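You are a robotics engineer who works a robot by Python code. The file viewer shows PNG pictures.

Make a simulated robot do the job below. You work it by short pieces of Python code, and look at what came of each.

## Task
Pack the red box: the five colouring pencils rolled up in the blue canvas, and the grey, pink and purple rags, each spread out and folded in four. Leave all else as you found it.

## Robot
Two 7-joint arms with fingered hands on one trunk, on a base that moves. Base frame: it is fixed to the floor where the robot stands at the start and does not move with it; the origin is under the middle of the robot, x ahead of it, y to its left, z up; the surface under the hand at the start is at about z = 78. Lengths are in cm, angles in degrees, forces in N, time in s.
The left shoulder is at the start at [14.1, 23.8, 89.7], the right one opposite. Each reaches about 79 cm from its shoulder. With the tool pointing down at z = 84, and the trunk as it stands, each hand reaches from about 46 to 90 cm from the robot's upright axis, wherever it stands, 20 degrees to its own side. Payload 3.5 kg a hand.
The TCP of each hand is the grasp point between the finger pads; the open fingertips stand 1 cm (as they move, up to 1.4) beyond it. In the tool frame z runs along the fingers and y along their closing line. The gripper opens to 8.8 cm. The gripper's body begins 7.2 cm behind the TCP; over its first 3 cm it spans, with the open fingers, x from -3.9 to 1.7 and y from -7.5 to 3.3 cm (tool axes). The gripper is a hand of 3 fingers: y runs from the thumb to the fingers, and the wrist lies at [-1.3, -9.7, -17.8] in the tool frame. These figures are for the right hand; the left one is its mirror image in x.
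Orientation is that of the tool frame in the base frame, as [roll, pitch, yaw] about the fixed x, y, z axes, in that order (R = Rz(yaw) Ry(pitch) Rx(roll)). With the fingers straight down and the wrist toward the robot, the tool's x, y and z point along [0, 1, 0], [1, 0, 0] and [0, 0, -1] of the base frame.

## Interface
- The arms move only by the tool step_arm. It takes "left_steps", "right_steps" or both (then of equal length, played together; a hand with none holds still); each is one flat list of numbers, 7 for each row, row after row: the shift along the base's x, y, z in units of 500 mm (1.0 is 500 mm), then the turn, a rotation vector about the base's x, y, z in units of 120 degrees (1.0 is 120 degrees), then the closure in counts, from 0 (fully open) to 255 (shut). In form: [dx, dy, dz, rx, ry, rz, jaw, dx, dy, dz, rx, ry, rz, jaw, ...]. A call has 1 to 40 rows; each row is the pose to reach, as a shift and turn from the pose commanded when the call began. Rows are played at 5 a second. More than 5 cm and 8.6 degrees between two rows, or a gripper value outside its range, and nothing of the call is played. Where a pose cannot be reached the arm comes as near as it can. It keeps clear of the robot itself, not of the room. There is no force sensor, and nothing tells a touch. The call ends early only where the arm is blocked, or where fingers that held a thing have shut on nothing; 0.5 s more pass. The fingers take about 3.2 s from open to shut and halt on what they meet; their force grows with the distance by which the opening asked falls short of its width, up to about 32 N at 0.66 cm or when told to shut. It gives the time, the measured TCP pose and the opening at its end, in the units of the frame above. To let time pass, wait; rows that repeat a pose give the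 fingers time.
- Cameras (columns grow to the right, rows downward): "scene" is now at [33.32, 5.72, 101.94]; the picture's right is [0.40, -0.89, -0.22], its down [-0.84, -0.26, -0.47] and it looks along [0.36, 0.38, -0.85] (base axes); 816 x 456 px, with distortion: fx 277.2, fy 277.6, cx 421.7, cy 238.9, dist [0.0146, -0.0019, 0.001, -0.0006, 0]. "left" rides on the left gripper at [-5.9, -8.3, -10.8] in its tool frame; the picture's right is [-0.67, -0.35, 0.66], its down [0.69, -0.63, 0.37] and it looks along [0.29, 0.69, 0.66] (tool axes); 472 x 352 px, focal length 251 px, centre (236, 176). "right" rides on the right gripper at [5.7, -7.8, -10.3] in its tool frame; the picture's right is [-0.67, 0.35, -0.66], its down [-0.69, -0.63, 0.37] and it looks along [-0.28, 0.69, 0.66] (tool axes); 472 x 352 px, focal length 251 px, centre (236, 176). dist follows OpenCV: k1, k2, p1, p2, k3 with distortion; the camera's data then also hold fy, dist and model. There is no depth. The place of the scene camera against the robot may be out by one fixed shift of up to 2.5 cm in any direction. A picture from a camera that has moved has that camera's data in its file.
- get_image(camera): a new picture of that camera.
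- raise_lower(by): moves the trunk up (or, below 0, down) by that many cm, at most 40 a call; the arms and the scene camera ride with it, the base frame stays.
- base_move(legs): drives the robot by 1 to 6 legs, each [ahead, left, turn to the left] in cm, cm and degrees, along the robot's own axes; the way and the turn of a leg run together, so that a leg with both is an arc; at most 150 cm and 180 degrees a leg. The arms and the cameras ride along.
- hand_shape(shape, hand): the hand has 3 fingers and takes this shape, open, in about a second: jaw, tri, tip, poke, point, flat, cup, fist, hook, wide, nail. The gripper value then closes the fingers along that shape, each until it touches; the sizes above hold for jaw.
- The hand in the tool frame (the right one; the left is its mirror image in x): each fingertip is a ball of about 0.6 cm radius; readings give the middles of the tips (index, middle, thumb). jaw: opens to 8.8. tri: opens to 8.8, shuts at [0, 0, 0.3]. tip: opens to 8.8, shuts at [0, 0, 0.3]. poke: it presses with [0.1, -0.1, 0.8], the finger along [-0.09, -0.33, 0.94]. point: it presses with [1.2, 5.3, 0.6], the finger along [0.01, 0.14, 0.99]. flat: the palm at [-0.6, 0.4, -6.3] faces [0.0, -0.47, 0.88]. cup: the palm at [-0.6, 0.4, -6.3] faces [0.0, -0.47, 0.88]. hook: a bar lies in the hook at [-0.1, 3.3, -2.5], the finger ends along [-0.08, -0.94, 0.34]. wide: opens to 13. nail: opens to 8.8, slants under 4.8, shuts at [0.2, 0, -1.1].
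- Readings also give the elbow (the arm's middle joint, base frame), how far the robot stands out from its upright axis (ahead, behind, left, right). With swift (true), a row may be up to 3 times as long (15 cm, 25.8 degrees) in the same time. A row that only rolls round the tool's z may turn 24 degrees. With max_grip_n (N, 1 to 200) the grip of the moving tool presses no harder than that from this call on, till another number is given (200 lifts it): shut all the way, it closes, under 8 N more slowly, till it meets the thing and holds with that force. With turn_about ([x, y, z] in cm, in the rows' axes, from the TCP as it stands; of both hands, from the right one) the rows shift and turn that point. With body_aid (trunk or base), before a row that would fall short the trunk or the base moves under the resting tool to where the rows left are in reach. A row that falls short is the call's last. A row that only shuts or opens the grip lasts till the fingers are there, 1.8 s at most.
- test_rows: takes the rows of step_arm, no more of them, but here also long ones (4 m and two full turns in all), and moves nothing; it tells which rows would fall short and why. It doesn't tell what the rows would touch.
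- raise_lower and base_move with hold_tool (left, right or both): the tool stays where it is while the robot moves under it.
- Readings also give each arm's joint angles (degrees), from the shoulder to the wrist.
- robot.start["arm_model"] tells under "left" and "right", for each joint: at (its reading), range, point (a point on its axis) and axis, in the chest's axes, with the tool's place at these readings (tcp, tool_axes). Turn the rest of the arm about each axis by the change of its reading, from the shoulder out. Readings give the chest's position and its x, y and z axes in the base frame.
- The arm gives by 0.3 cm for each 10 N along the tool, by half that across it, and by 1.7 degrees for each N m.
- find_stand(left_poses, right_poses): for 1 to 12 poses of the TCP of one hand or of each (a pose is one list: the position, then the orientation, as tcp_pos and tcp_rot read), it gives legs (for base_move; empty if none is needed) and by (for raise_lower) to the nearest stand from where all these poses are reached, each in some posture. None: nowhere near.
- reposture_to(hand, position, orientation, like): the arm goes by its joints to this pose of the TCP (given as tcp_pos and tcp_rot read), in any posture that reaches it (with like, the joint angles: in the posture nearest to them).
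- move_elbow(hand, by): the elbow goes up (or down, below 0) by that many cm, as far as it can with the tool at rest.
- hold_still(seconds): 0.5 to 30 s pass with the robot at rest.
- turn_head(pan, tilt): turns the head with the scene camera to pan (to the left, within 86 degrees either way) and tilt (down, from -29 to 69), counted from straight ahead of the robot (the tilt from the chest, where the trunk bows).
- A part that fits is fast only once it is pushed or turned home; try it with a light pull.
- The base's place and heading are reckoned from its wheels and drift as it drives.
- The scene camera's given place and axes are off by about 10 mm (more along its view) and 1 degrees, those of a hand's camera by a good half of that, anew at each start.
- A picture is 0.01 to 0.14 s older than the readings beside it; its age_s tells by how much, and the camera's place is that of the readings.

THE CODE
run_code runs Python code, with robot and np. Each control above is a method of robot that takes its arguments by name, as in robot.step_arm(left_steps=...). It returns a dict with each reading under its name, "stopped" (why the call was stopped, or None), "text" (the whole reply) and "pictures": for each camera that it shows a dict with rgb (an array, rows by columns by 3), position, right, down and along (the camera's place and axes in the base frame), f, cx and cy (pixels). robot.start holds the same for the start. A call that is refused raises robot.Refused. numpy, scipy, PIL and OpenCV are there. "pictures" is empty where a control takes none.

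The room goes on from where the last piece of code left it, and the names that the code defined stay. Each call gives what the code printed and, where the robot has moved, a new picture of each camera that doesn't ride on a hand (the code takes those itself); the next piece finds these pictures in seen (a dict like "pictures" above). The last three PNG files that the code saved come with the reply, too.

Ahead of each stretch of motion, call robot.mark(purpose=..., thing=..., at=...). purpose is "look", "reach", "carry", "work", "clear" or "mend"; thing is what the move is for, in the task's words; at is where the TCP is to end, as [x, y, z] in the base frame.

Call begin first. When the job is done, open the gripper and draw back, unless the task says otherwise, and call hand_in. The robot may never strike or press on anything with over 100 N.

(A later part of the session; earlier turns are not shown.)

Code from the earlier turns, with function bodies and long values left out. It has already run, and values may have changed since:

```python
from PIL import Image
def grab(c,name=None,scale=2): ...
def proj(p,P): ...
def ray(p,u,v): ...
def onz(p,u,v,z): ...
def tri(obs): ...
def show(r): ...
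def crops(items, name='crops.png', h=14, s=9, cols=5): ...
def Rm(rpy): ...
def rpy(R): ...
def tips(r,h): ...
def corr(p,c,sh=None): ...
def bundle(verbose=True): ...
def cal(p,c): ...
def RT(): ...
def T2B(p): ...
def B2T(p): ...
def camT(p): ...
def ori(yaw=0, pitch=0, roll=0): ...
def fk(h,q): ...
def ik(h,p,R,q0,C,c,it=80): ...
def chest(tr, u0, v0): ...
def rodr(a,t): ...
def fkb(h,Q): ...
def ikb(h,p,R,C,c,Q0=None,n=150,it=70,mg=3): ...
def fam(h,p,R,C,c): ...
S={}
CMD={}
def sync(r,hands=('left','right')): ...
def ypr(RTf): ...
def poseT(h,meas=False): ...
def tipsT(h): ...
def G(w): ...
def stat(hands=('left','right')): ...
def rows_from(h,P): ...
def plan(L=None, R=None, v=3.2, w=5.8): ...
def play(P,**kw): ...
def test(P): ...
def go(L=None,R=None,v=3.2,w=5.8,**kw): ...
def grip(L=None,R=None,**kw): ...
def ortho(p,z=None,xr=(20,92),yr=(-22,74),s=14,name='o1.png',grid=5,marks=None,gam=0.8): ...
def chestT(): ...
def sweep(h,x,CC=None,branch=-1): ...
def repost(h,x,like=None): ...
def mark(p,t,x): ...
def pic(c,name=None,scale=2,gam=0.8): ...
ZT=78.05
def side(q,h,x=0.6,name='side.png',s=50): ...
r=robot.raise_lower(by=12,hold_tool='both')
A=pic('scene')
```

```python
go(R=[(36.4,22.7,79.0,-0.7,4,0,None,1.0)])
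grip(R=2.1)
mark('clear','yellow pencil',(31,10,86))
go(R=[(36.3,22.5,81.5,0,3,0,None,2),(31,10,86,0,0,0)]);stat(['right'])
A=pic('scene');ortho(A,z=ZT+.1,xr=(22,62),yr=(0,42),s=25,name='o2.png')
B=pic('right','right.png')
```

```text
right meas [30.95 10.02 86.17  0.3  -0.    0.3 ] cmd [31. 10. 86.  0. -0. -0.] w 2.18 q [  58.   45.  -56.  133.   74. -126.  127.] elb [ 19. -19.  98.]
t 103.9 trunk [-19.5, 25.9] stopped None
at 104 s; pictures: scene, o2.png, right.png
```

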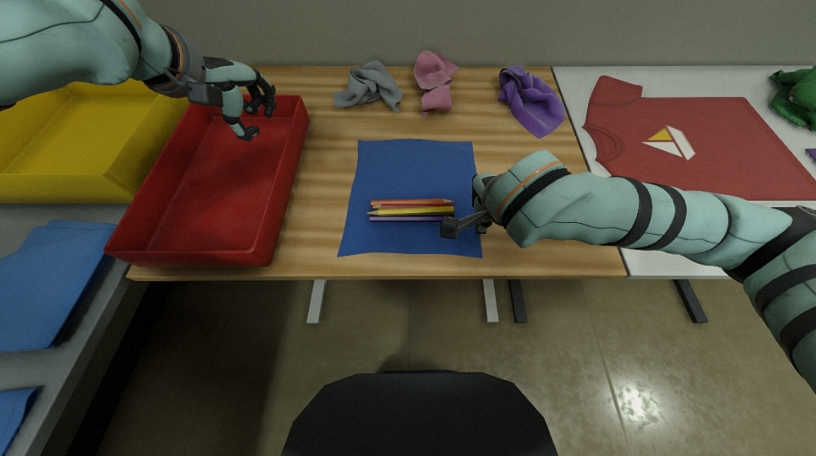

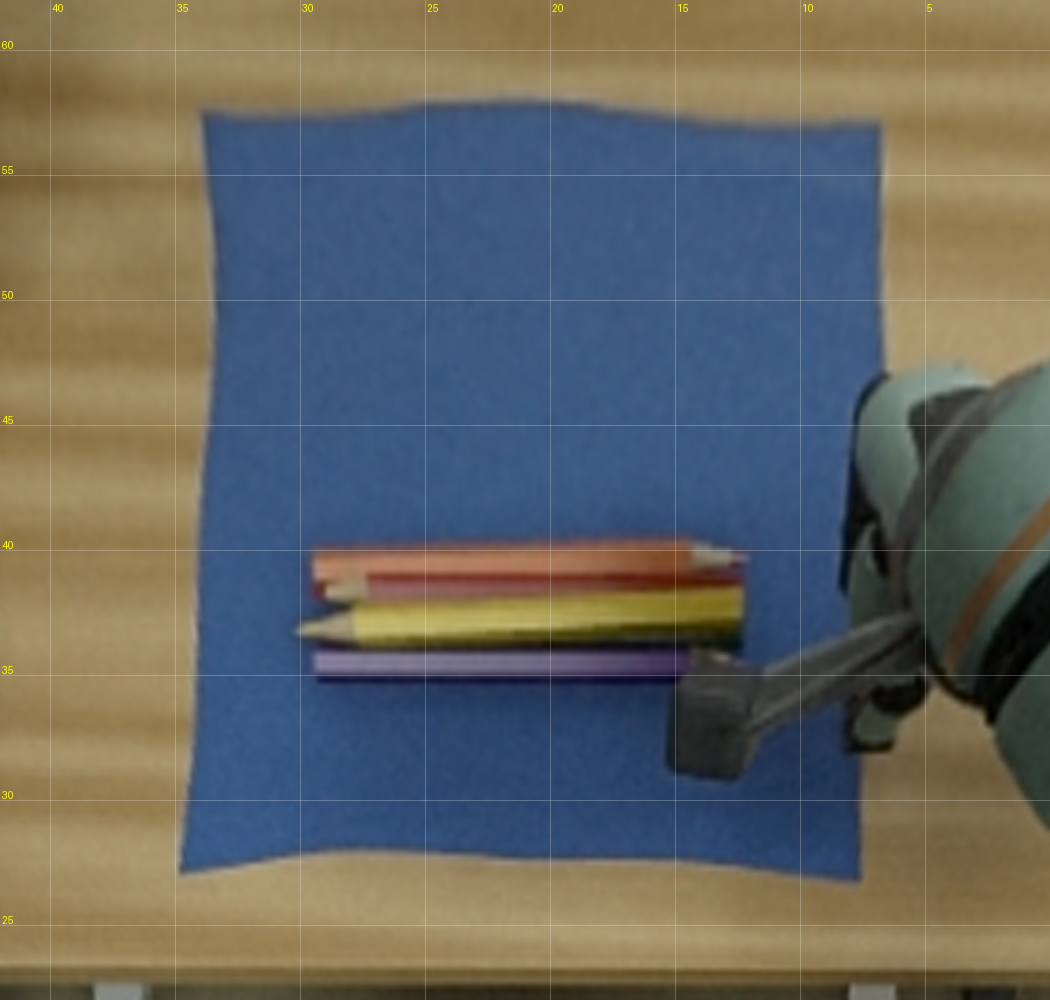

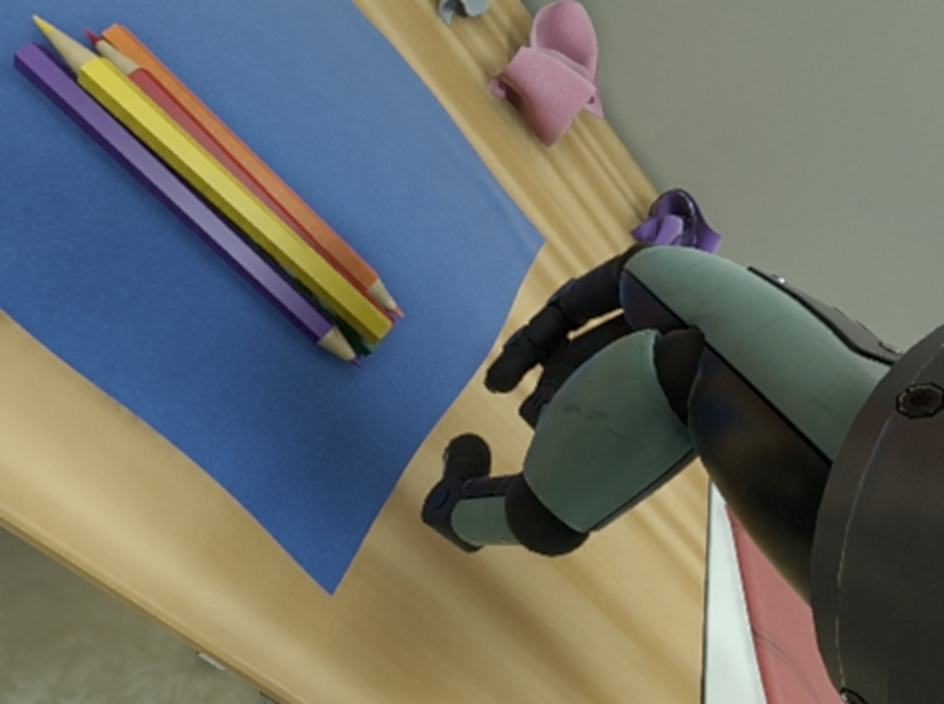

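```python
def shape(s,*hs):
    for h in hs:
        r=robot.hand_shape(shape=s,hand=h);sync(r,[h]);CMD[h]['g']=0
mark('reach','near edge of the blue canvas',(28.5,11.2,78.8))
shape('jaw','left','right')
P=plan(L=[(33,34,87,-4,0,0,4.6),(28.9,30.6,81,0,0,0,2.5)],R=[(30,10.5,84.5,0,0,0,4.6),(28.5,11.2,81,0,0,0,2.5)]);t=test(P);print(t)
if t.startswith('every'):
    play(P);stat();print(S['left_fingertips'],S['right_fingertips'])
    B=pic('right');ortho(B,z=ZT+.1,xr=(22,42),yr=(2,24),s=35,name='o1.png',marks=list(tipsT('right')))
    B=pic('left');ortho(B,z=ZT+.1,xr=(22,42),yr=(18,40),s=35,name='o2.png',marks=list(tipsT('left')))
```

```text
every row is in reach
left fingertips at the last pose, as now bent (base frame): [[26.7, 36.6, 80.9], [26.5, 37.9, 80.8], [16.9, 34.9, 80.9]]
right fingertips at the last pose, as now bent (base frame): [[30.1, 18.3, 80.7], [30.2, 16.9, 80.7], [20.6, 15.8, 80.8]]
left meas [28.91 30.53 81.05 -0.2   0.2   0.1 ] cmd [28.9 30.6 81.   0.  -0.   0. ] w 2.54 q [  60.   50.  -71.  134.   61. -114.  129.] elb [ 18.  60. 100.]
right meas [28.5  11.08 81.03 -0.3  -0.1  -0.3 ] cmd [28.5 11.2 81.   0.  -0.   0. ] w 2.77 q [  52.   41.  -63.  132.   63. -126.  129.] elb [ 17. -18.  95.]
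t 108.6 trunk [-19.5, 25.9] stopped None
[[-0.48, 1.72, 0.35], [0.88, 1.85, 0.3], [0.0, -1.82, 0.14]] [[0.5, 1.68, 0.28], [-0.87, 1.78, 0.3], [0.04, -1.96, 0.19]]
at 109 s; pictures: scene, o1.png, o2.png
```

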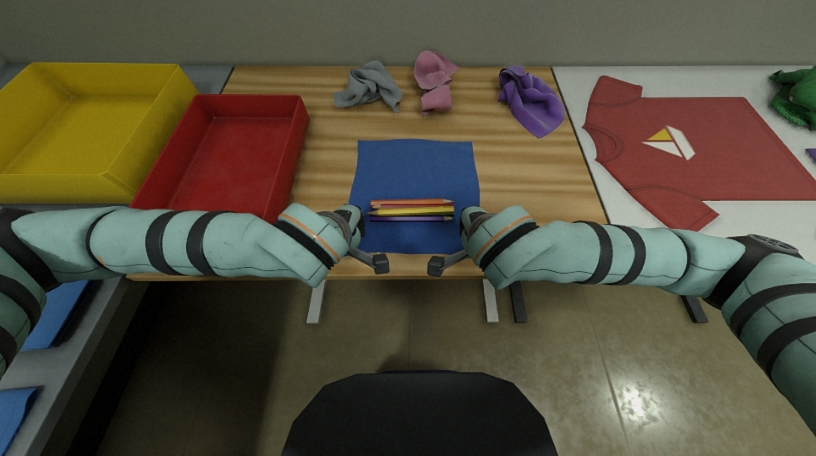

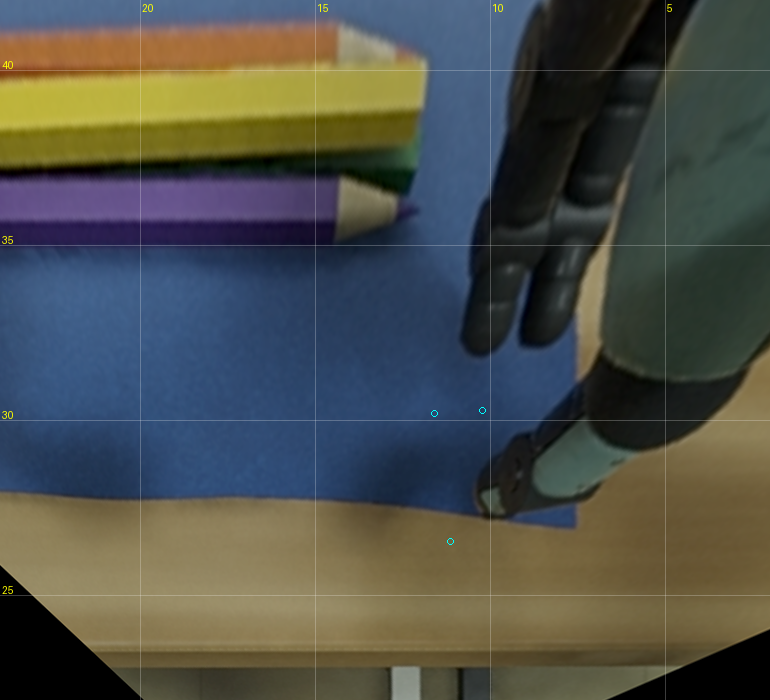

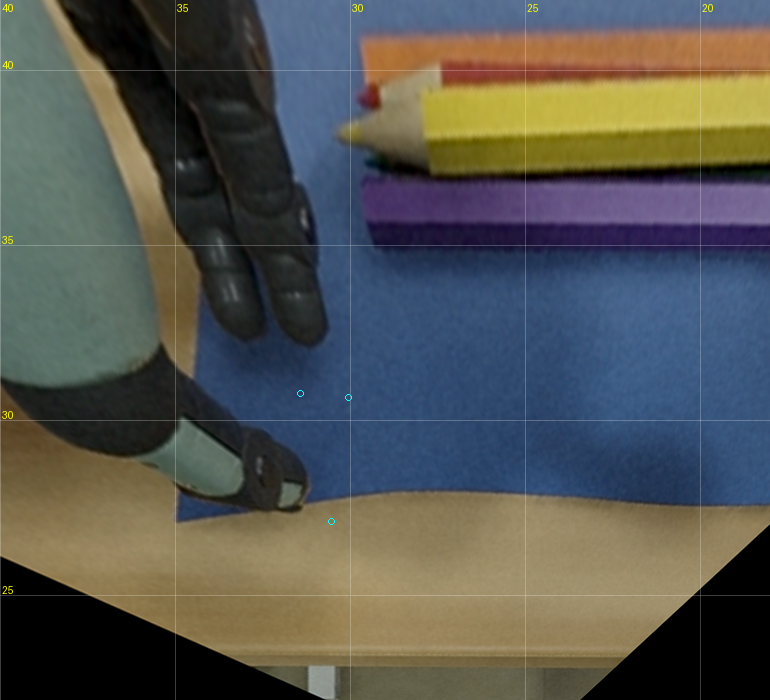

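```python
go(L=[(28.9,30.6,79.4,0,2,0),(28.9,30.6,78.7,0,2,0,None,0.5)],R=[(28.6,11.25,79.4,0,2,0),(28.6,11.25,78.7,0,2,0,None,0.5)]);stat();print(tipsT('left'),tipsT('right'))
grip(L=0,R=0,max_grip_n=15);stat();print(tipsT('left'),tipsT('right'))
def both(name='both.png',scale=2):
    a=pic('left');b=pic('right')
    im=Image.fromarray((255*(np.hstack([a['rgb'],b['rgb']])/255.)**0.75).astype(np.uint8));im.resize((int(im.width*scale),int(im.height*scale)),Image.LANCZOS).save(name);return a,b
BL,BR=both()
```

```text
left meas [28.82 30.56 79.05 -0.2   1.9   0.  ] cmd [28.9 30.6 78.7 -0.   2.  -0. ] w 2.54 q [  57.   49.  -73.  132.   54. -111.  128.] elb [17. 60. 98.]
right meas [28.52 11.17 79.09 -0.29  2.   -0.2 ] cmd [28.6  11.25 78.7  -0.    2.   -0.  ] w 2.5 q [  50.   41.  -66.  130.   55. -121.  126.] elb [ 16. -19.  94.]
t 109.7 trunk [-19.5, 25.9] stopped None
[[30.59 30.01 78.75]
 [30.68 31.43 78.81]
 [27.   30.56 78.85]] [[30.24 11.66 78.87]
 [30.47 10.21 78.81]
 [26.63 11.19 78.7 ]]
left meas [28.79 30.54 79.04 -0.2   1.9   0.  ] cmd [28.9 30.6 78.7 -0.   2.  -0. ] w 0.0 q [  57.   49.  -73.  132.   54. -111.  128.] elb [17. 60. 98.]
right meas [28.5  11.23 79.01 -0.29  2.2  -0.2 ] cmd [28.6  11.25 78.7  -0.    2.   -0.  ] w 0.0 q [  50.   41.  -66.  130.   54. -121.  126.] elb [ 16. -19.  94.]
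t 112.3 trunk [-19.5, 25.9] stopped None
[[28.78 29.97 78.76]
 [28.49 31.36 78.78]
 [28.55 30.64 78.69]] [[28.59 11.84 78.67]
 [28.18 10.19 78.78]
 [28.43 11.13 78.71]]
at 112 s; pictures: scene, both.png
```

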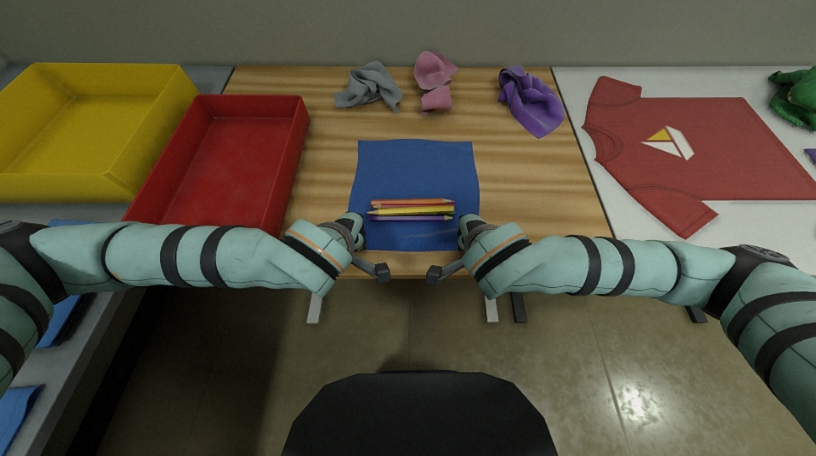

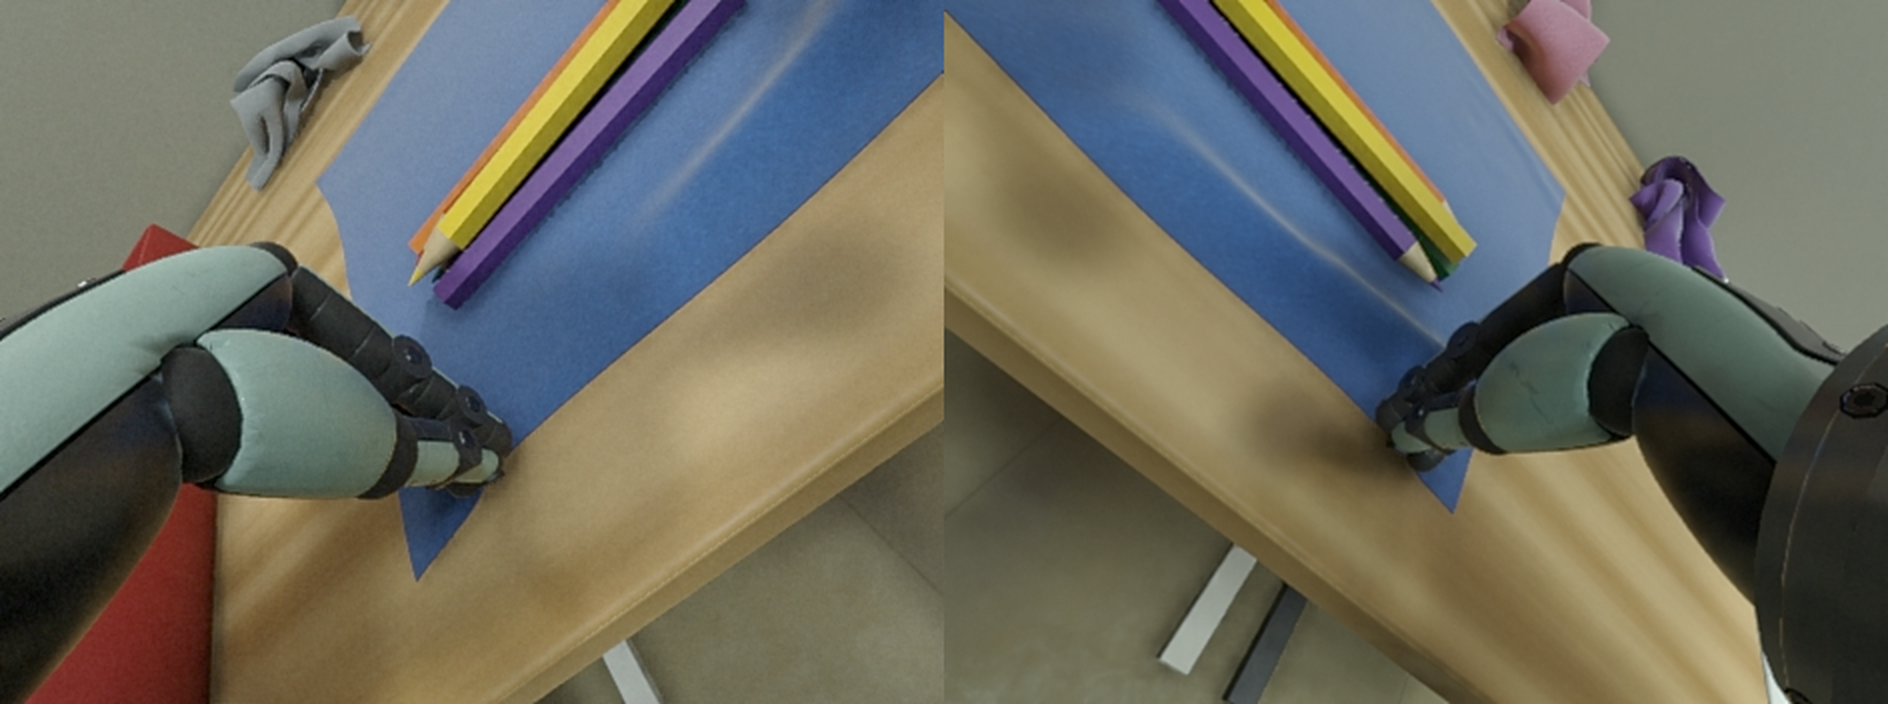

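```python
mark('work','near edge of the blue canvas',(41,11.2,80))
go(L=[(29.3,30.6,81.3,0,0,0,None,1.0)],R=[(29.1,11.25,81.3,0,0,0,None,1.0)]);stat();print(S['left_fingertips'],S['right_fingertips'])
BL,BR=both()
```

```text
left meas [29.34 30.57 81.32  0.1   0.1  -0.  ] cmd [29.3 30.6 81.3  0.  -0.  -0. ] w 0.0 q [  61.   50.  -71.  133.   62. -113.  129.] elb [ 18.  61. 100.]
right meas [29.1  11.12 81.35 -0.3   0.1  -0.2 ] cmd [29.1  11.25 81.3   0.   -0.   -0.  ] w 0.0 q [  54.   41.  -63.  131.   64. -125.  128.] elb [ 17. -18.  95.]
t 113.6 trunk [-19.5, 25.9] stopped None
[[-0.59, 0.39, 0.44], [0.89, 0.01, 0.11], [-0.04, -0.31, 0.28]] [[0.57, 0.4, 0.39], [-0.89, -0.08, 0.29], [0.0, -0.22, 0.25]]
at 114 s; pictures: scene, both.png
```

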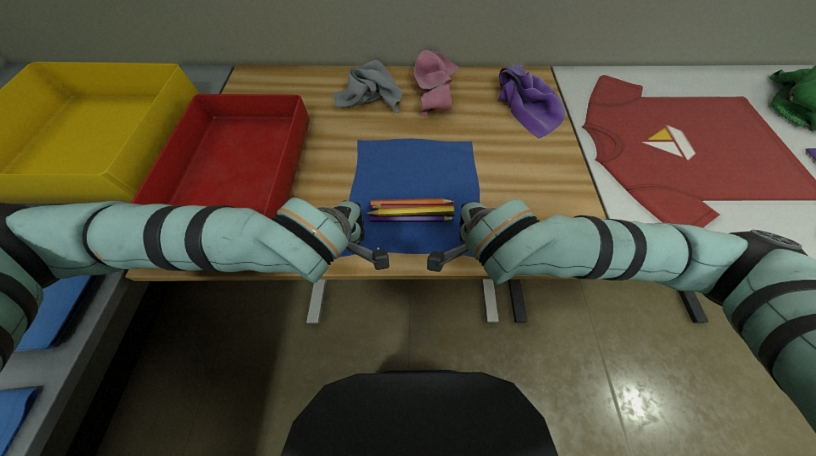

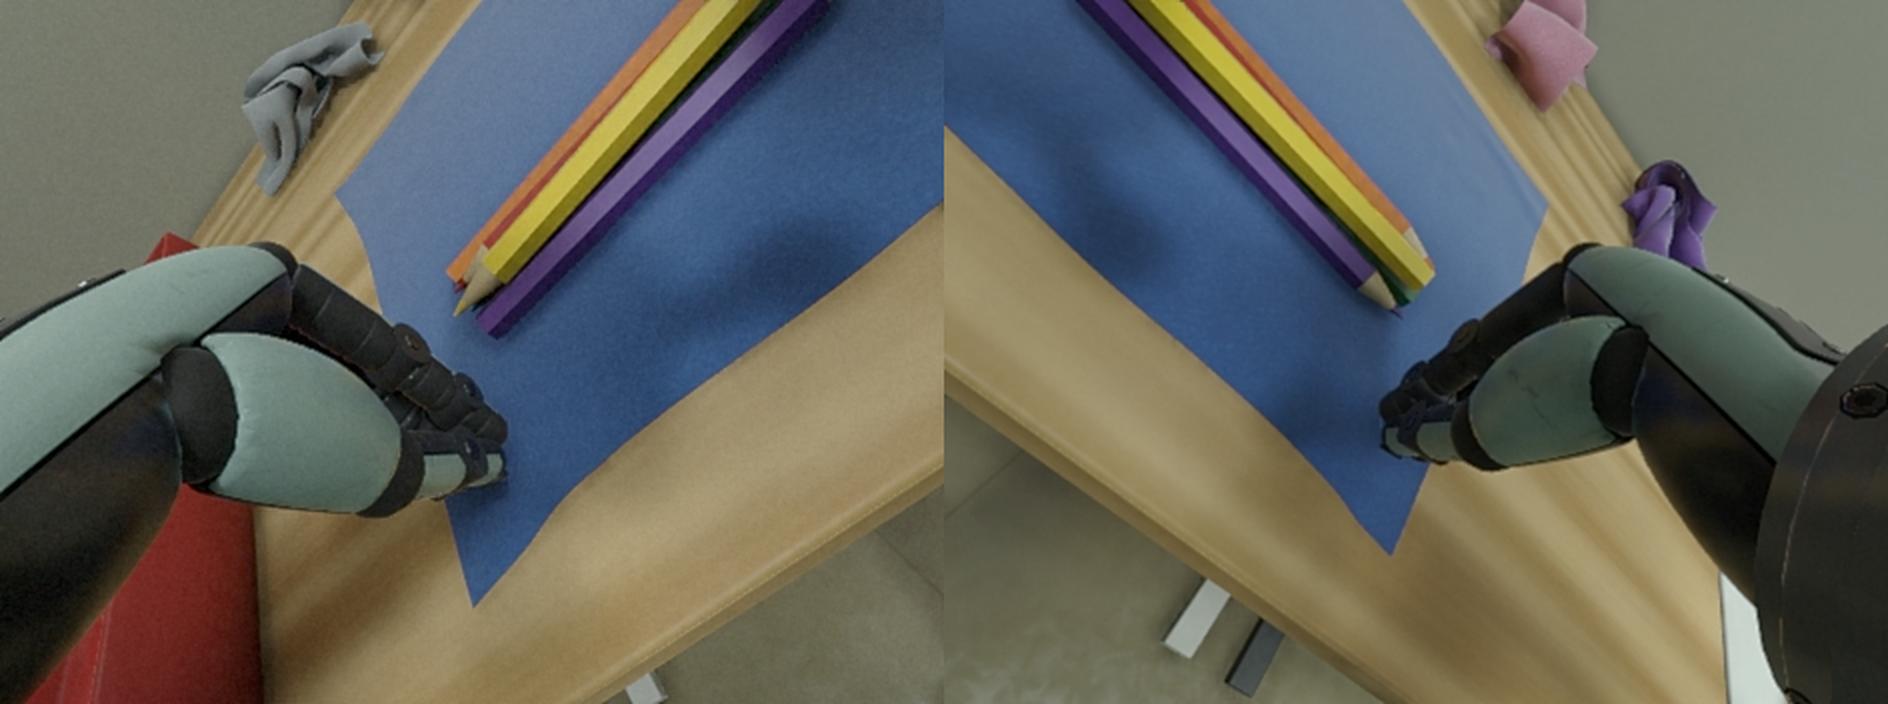

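```python
mark('mend','near edge of the blue canvas',(29,11.2,78.6))
go(L=[(29.35,30.6,80.6,0,-1,0,3.4)],R=[(29.05,11.25,80.6,0,-1,0,3.4)])
print(S['left_fingertips'],S['right_fingertips'])
go(L=[(29.35,30.6,78.55,0,-1,0,None,0.8)],R=[(29.05,11.25,78.55,0,-1,0,None,0.8)]);stat();print(S['left_fingertips'],S['right_fingertips']);print(tipsT('left'),tipsT('right'))
BL,BR=both()
```

```text
[[-0.55, 2.19, 0.39], [1.01, 2.23, 0.25], [0.0, -2.27, 0.23]] [[0.51, 2.34, 0.26], [-0.88, 2.28, 0.24], [-0.02, -2.32, 0.22]]
left meas [29.38 30.52 79.03  0.2  -0.4  -0.1 ] cmd [29.35 30.6  78.55  0.   -1.    0.  ] w 3.43 q [  58.   49.  -72.  130.   57. -109.  126.] elb [18. 60. 99.]
right meas [29.02 11.19 79.02 -0.3  -0.3  -0.2 ] cmd [29.05 11.25 78.55  0.   -1.    0.  ] w 3.51 q [  51.   41.  -65.  128.   58. -119.  125.] elb [ 17. -18.  94.]
t 116.7 trunk [-19.5, 25.9] stopped None
[[-0.53, 2.24, 0.32], [0.93, 2.21, 0.28], [-0.05, -2.47, 0.23]] [[0.51, 2.34, 0.26], [-0.88, 2.28, 0.24], [-0.02, -2.32, 0.22]]
[[31.62 30.   78.7 ]
 [31.58 31.46 78.73]
 [26.91 30.46 78.82]] [[31.36 11.68 78.75]
 [31.29 10.29 78.77]
 [26.7  11.18 78.81]]
at 117 s; pictures: scene, both.png
```

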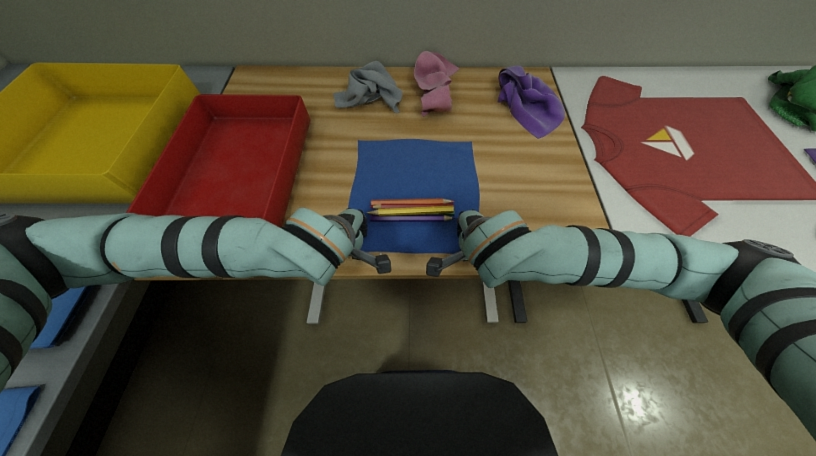

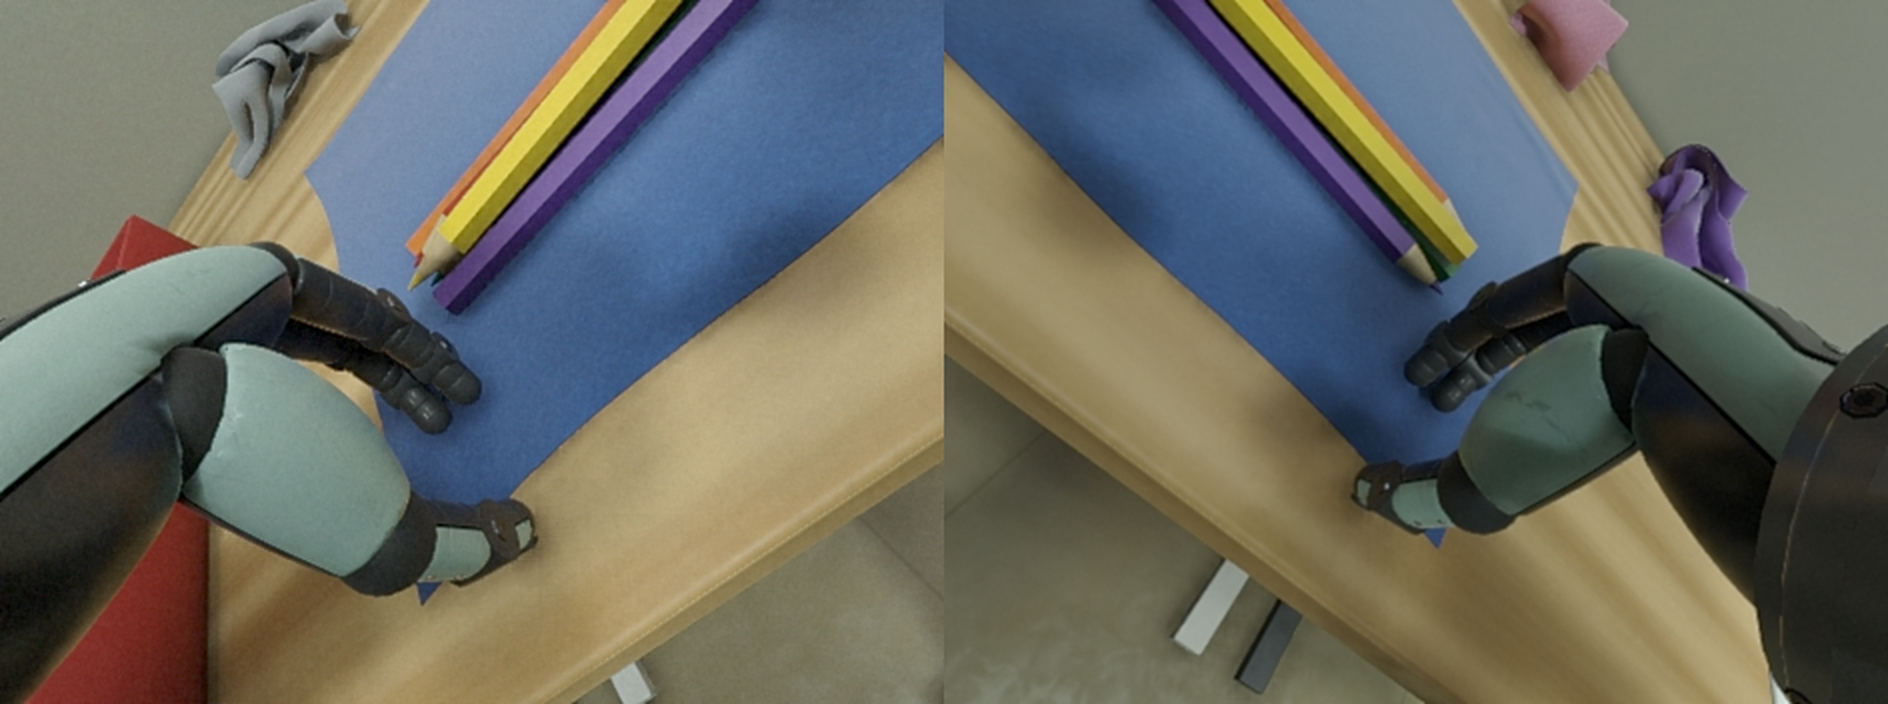

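```python
grip(L=1.3,R=1.3,max_grip_n=25);stat();print(S['left_fingertips'],S['right_fingertips']);print(tipsT('left'),tipsT('right'))
BL,BR=both()
```

```text
!! time: 118.5
left_tcp_pos: [22.38, 35.98, 78.91]
left_tcp_rot: [-179.4, 0.2, 102.3]
left_grip_width: 0.97
left_shape: jaw
left_fingertips: [[-0.46, 0.89, 0.25], [0.92, 0.59, 0.1], [-0.07, -0.16, -0.07]]
left_joint angles: [58.5, 49.2, -72.3, 129.9, 57.2, -109.0, 126.2]
left_elbow: [4.5, 62.7, 98.9]
right_tcp_pos: [25.97, 17.04, 79.06]
right_tcp_rot: [-179.2, 0.1, 101.9]
right_grip_width: 1.29
right_shape: jaw
right_fingertips: [[0.54, 1.23, 0.28], [-0.94, 1.37, 0.23], [-0.08, -1.4, 0.3]]
right_joint angles: [51.6, 40.9, -64.5, 128.4, 58.7, -119.8, 125.1]
right_elbow: [20.1, -14.6, 94.4]
left joints allow a turn about the tool's z of: [70.0, -30.0]
right joints allow a turn about the tool's z 
left meas [29.42 30.49 78.91  0.2  -0.6  -0.2 ] cmd [29.42 30.49 78.91  0.2  -0.6  -0.2 ] w 0.97 q [  58.   49.  -72.  130.   57. -109.  126.] elb [18. 60. 99.]
right meas [28.96 11.22 79.06 -0.2  -0.8  -0.1 ] cmd [28.96 11.22 79.06 -0.2  -0.8  -0.1 ] w 1.29 q [  52.   41.  -64.  128.   59. -120.  125.] elb [ 17. -18.  94.]
t 118.5 trunk [-19.5, 26.0] stopped stopped in row 1 (right hand): the held thing left the tool; the commanded pose is now the measured one
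[[-0.46, 0.89, 0.25], [0.92, 0.59, 0.1], [-0.07, -0.16, -0.07]] [[0.54, 1.23, 0.28], [-0.94, 1.37, 0.23], [-0.08, -1.4, 0.3]]
[[30.31 30.03 78.65]
 [30.01 31.41 78.8 ]
 [29.27 30.42 78.98]] [[30.19 11.75 78.76]
 [30.33 10.27 78.81]
 [27.56 11.14 78.78]]
at 119 s; pictures: scene, both.png
```

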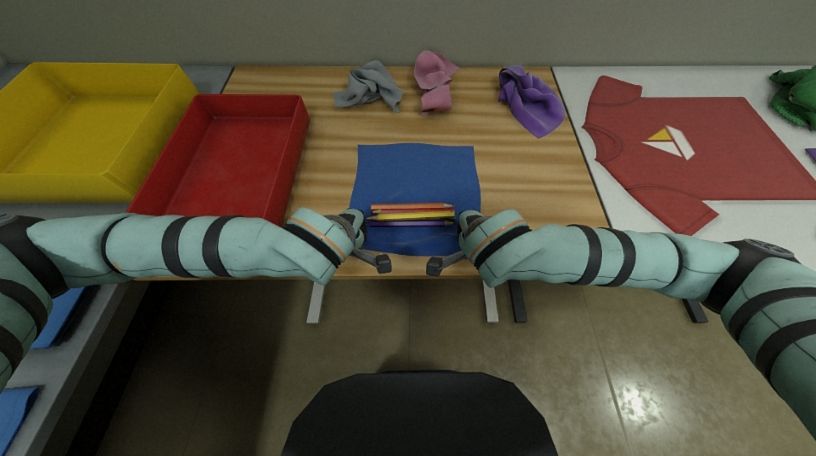

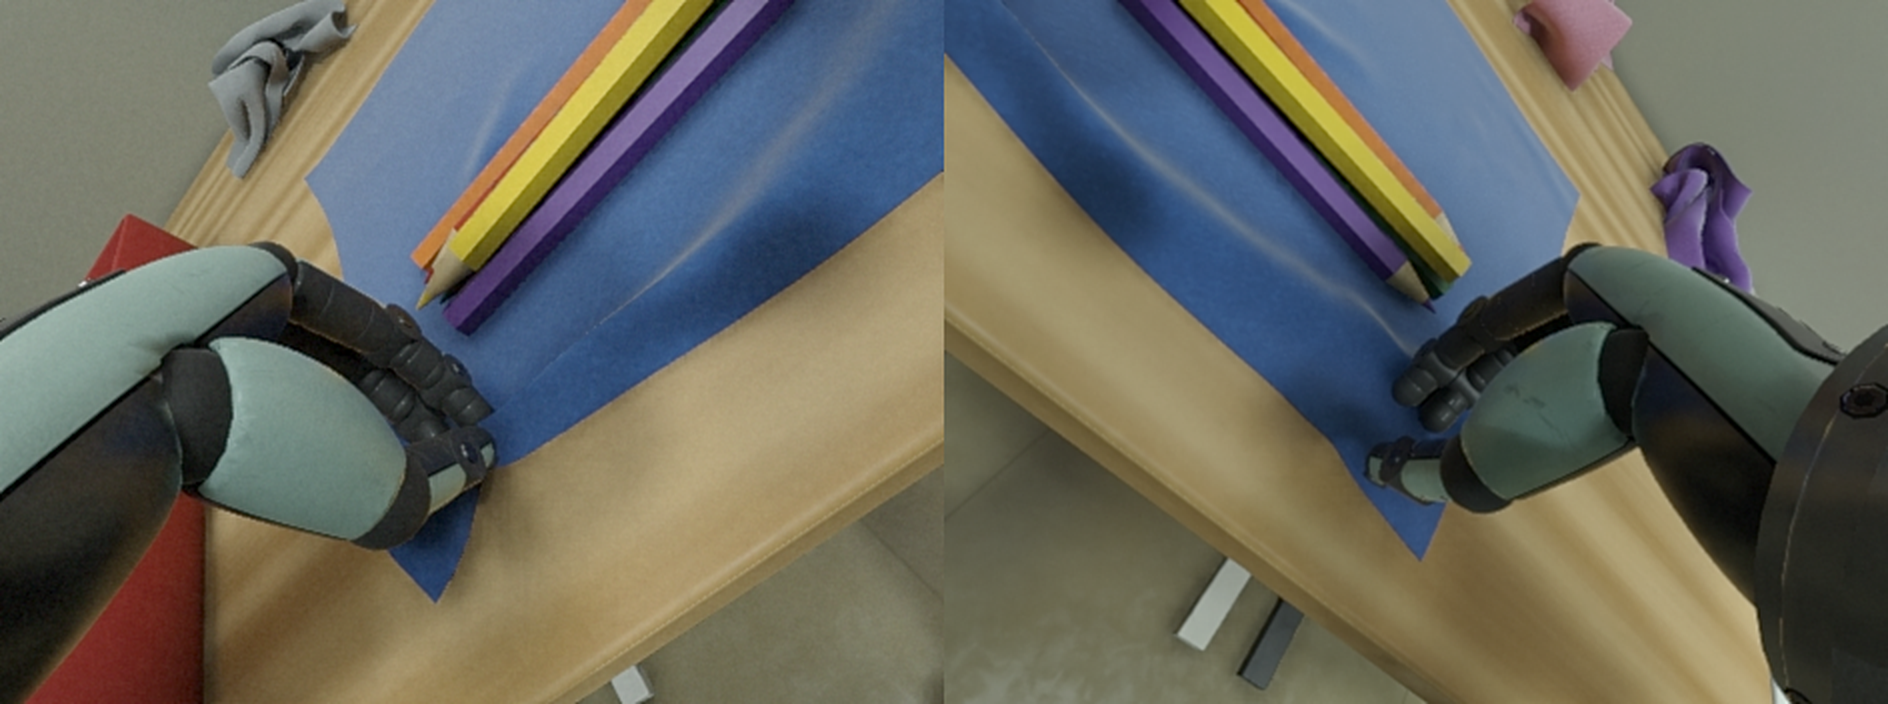

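```python
def zoom(items,name='zoom.png',s=5,gam=0.6):
    ims=[]
    for q,(u0,v0,u1,v1) in items:
        im=Image.fromarray((255*(q['rgb'][v0:v1,u0:u1]/255.)**gam).astype(np.uint8));ims.append(im.resize((int(im.width*s),int(im.height*s)),Image.BICUBIC))
    I=Image.new('RGB',(sum(i.width for i in ims),max(i.height for i in ims)));x=0
    for i in ims:I.paste(i,(x,0));x+=i.width
    I.save(name)
zoom([(BL,(170,130,340,310)),(BR,(130,120,300,300))])
A=pic('scene');ortho(A,z=ZT+.1,xr=(22,62),yr=(0,42),s=25,name='o2.png')
```

```text
at 119 s; pictures: zoom.png, o2.png
```

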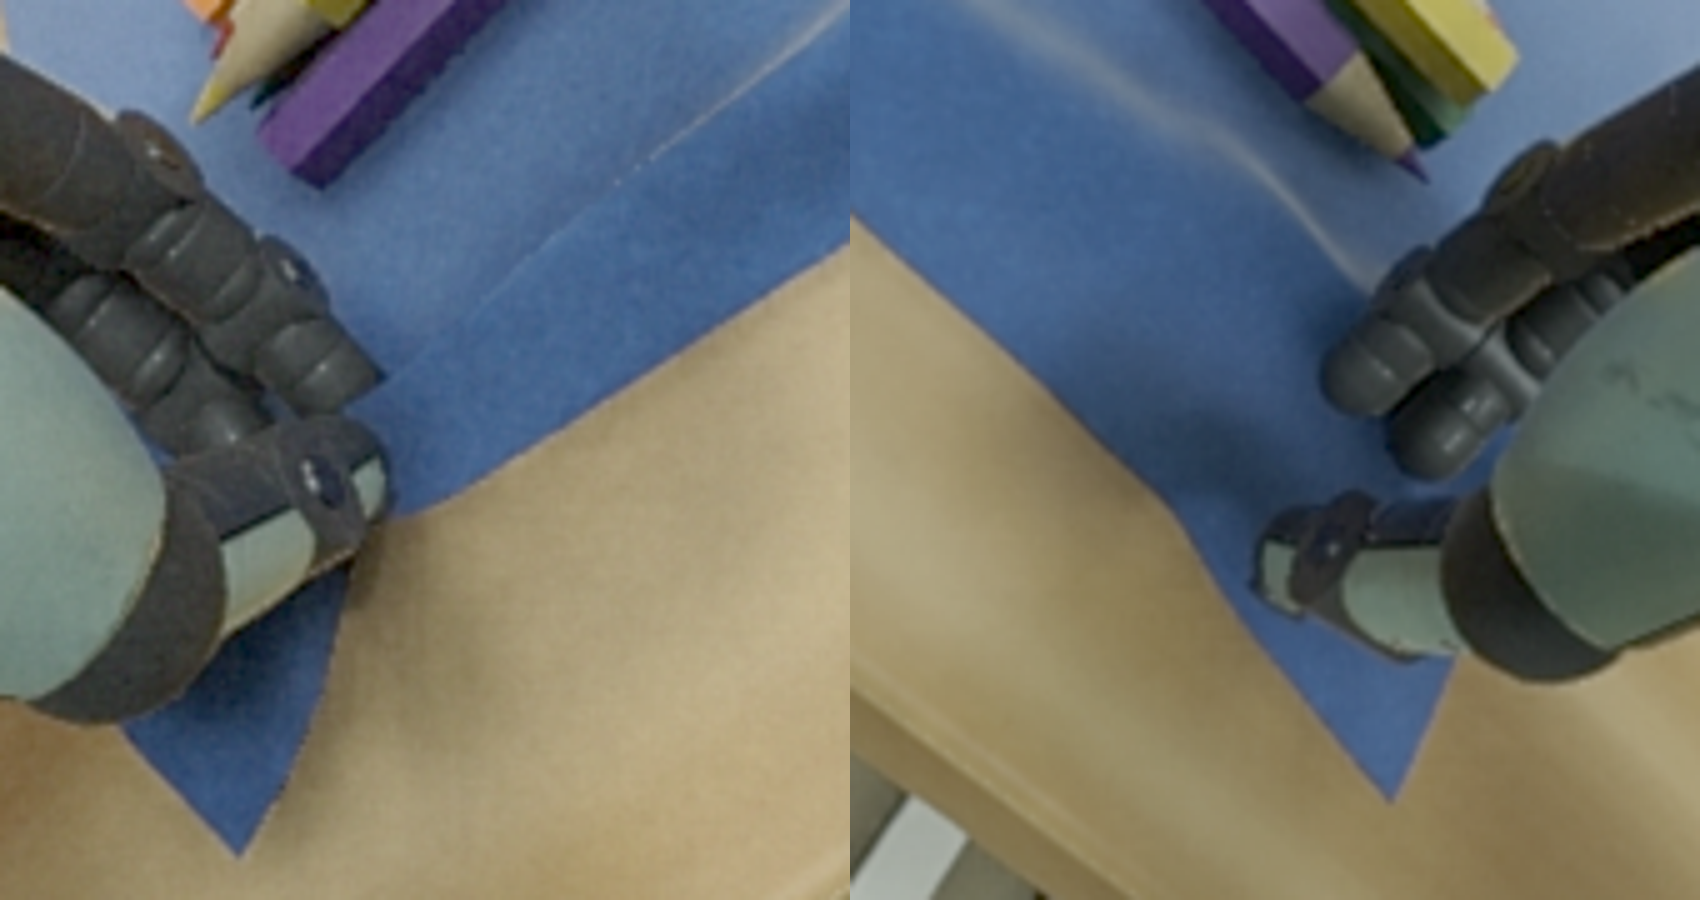

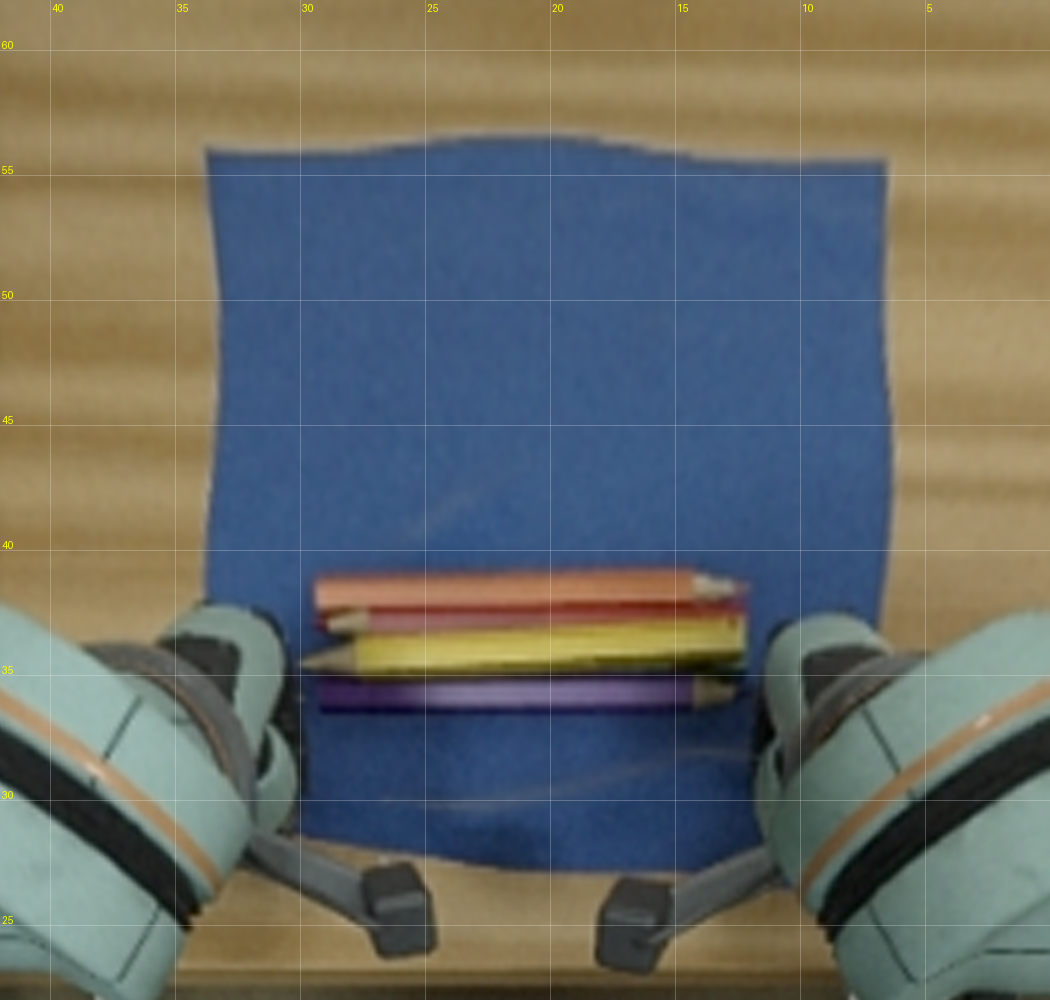

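```python
go(L=[(29.42,30.5,78.8,0.2,-0.6,0,0)],R=[(28.6,11.25,80.2,0,0.3,0,3.7)],max_grip_n=20);stat();print(S['left_fingertips'],S['right_fingertips'])
BL,BR=both();ortho(BR,z=ZT+.1,xr=(22,42),yr=(2,24),s=35,name='o1.png',marks=list(tipsT('right')))
```

```text
left meas [29.45 30.41 78.93  0.2  -0.6  -0.2 ] cmd [29.42 30.5  78.8   0.2  -0.6  -0.  ] w 0.43 q [  58.   49.  -72.  130.   57. -109.  126.] elb [18. 60. 99.]
right meas [28.58 11.14 80.   -0.1   0.3  -0.  ] cmd [28.6  11.25 80.2  -0.    0.3   0.  ] w 3.51 q [  51.   41.  -64.  131.   59. -123.  127.] elb [ 17. -18.  94.]
t 120.2 trunk [-19.5, 26.0] stopped None
[[-0.32, 0.78, 0.18], [0.91, 0.34, 0.15], [-0.13, -0.41, 0.1]] [[0.42, 2.42, 0.23], [-0.79, 2.56, 0.41], [0.01, -2.59, 0.29]]
at 120 s; pictures: scene, both.png, o1.png
```

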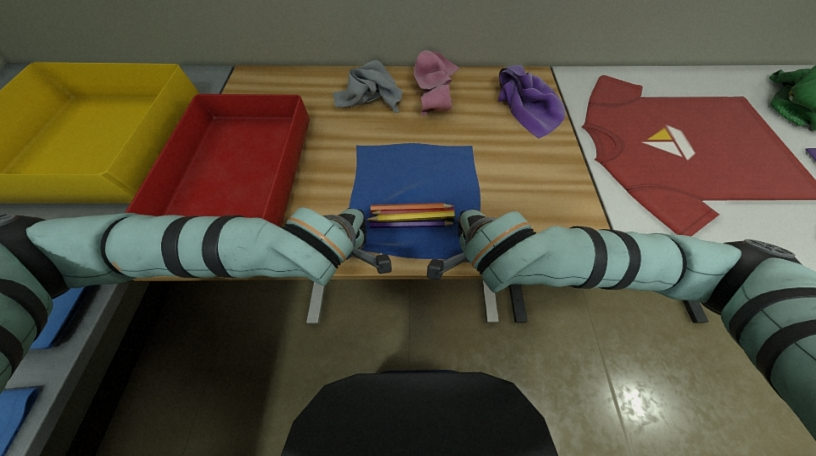

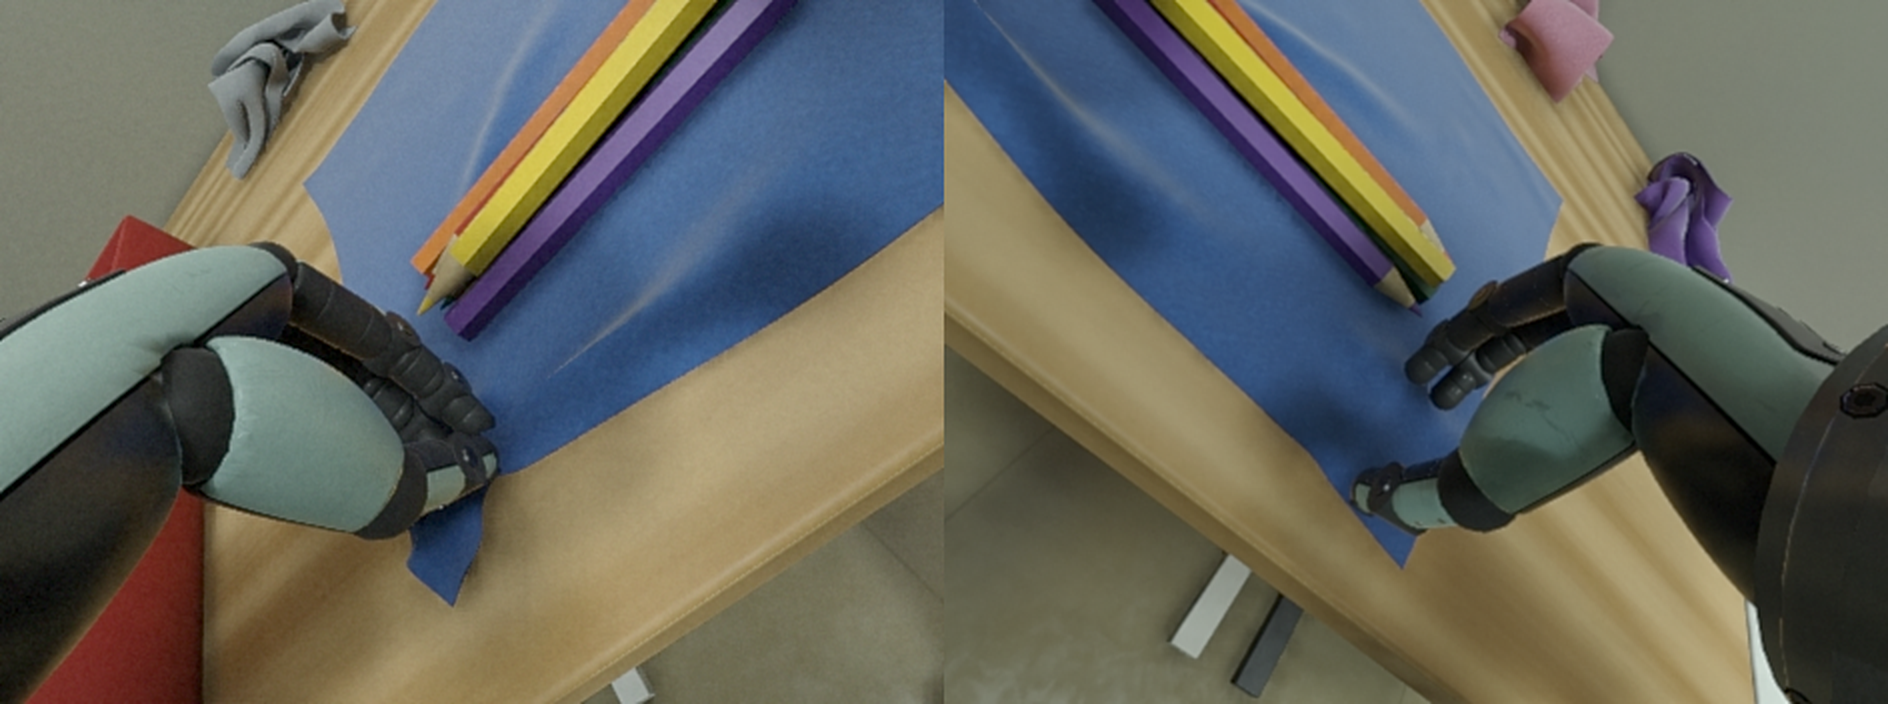

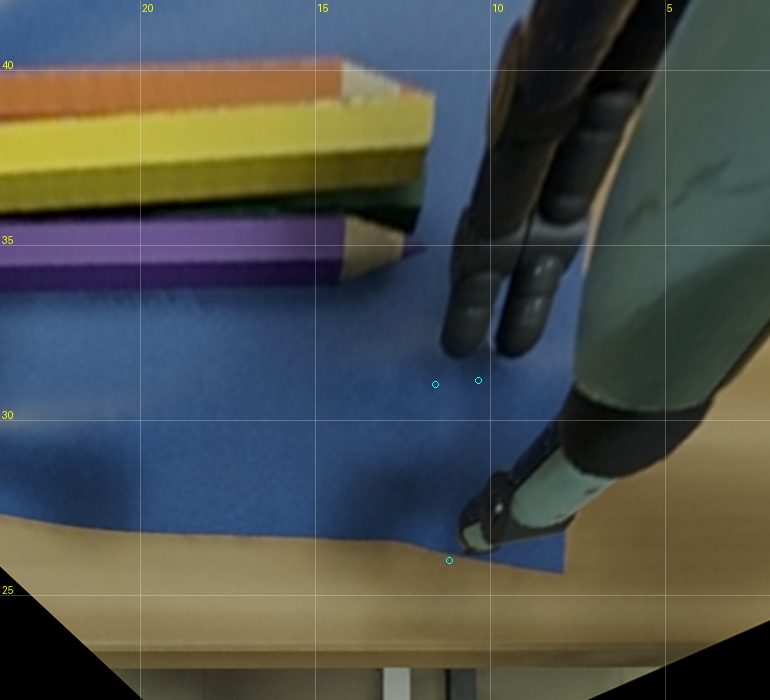

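```python
go(R=[(28.15,11.25,78.55,0,0.3,0,None,0.8)]);stat(['right']);print(tipsT('right'))
grip(R=0);stat(['right']);print(S['right_fingertips'])
BL,BR=both()
```

```text
right meas [28.23 11.23 79.   -0.1   0.4   0.  ] cmd [28.15 11.25 78.55 -0.    0.3  -0.  ] w 3.74 q [  50.   41.  -65.  130.   57. -121.  126.] elb [ 16. -19.  94.]
t 121.2 trunk [-19.5, 26.0] stopped None
[[30.65 11.65 78.79]
 [30.66 10.31 78.83]
 [25.79 11.16 78.84]]
right meas [27.98 11.3  78.89 -0.   -0.    0.2 ] cmd [28.15 11.25 78.55 -0.    0.3   0.  ] w 0.08 q [  50.   41.  -65.  130.   57. -121.  126.] elb [ 16. -19.  94.]
t 124.3 trunk [-19.5, 26.0] stopped None
[[0.4, -0.56, 0.11], [-0.92, -0.69, 0.02], [0.01, -1.53, 0.1]]
at 124 s; pictures: scene, both.png
```

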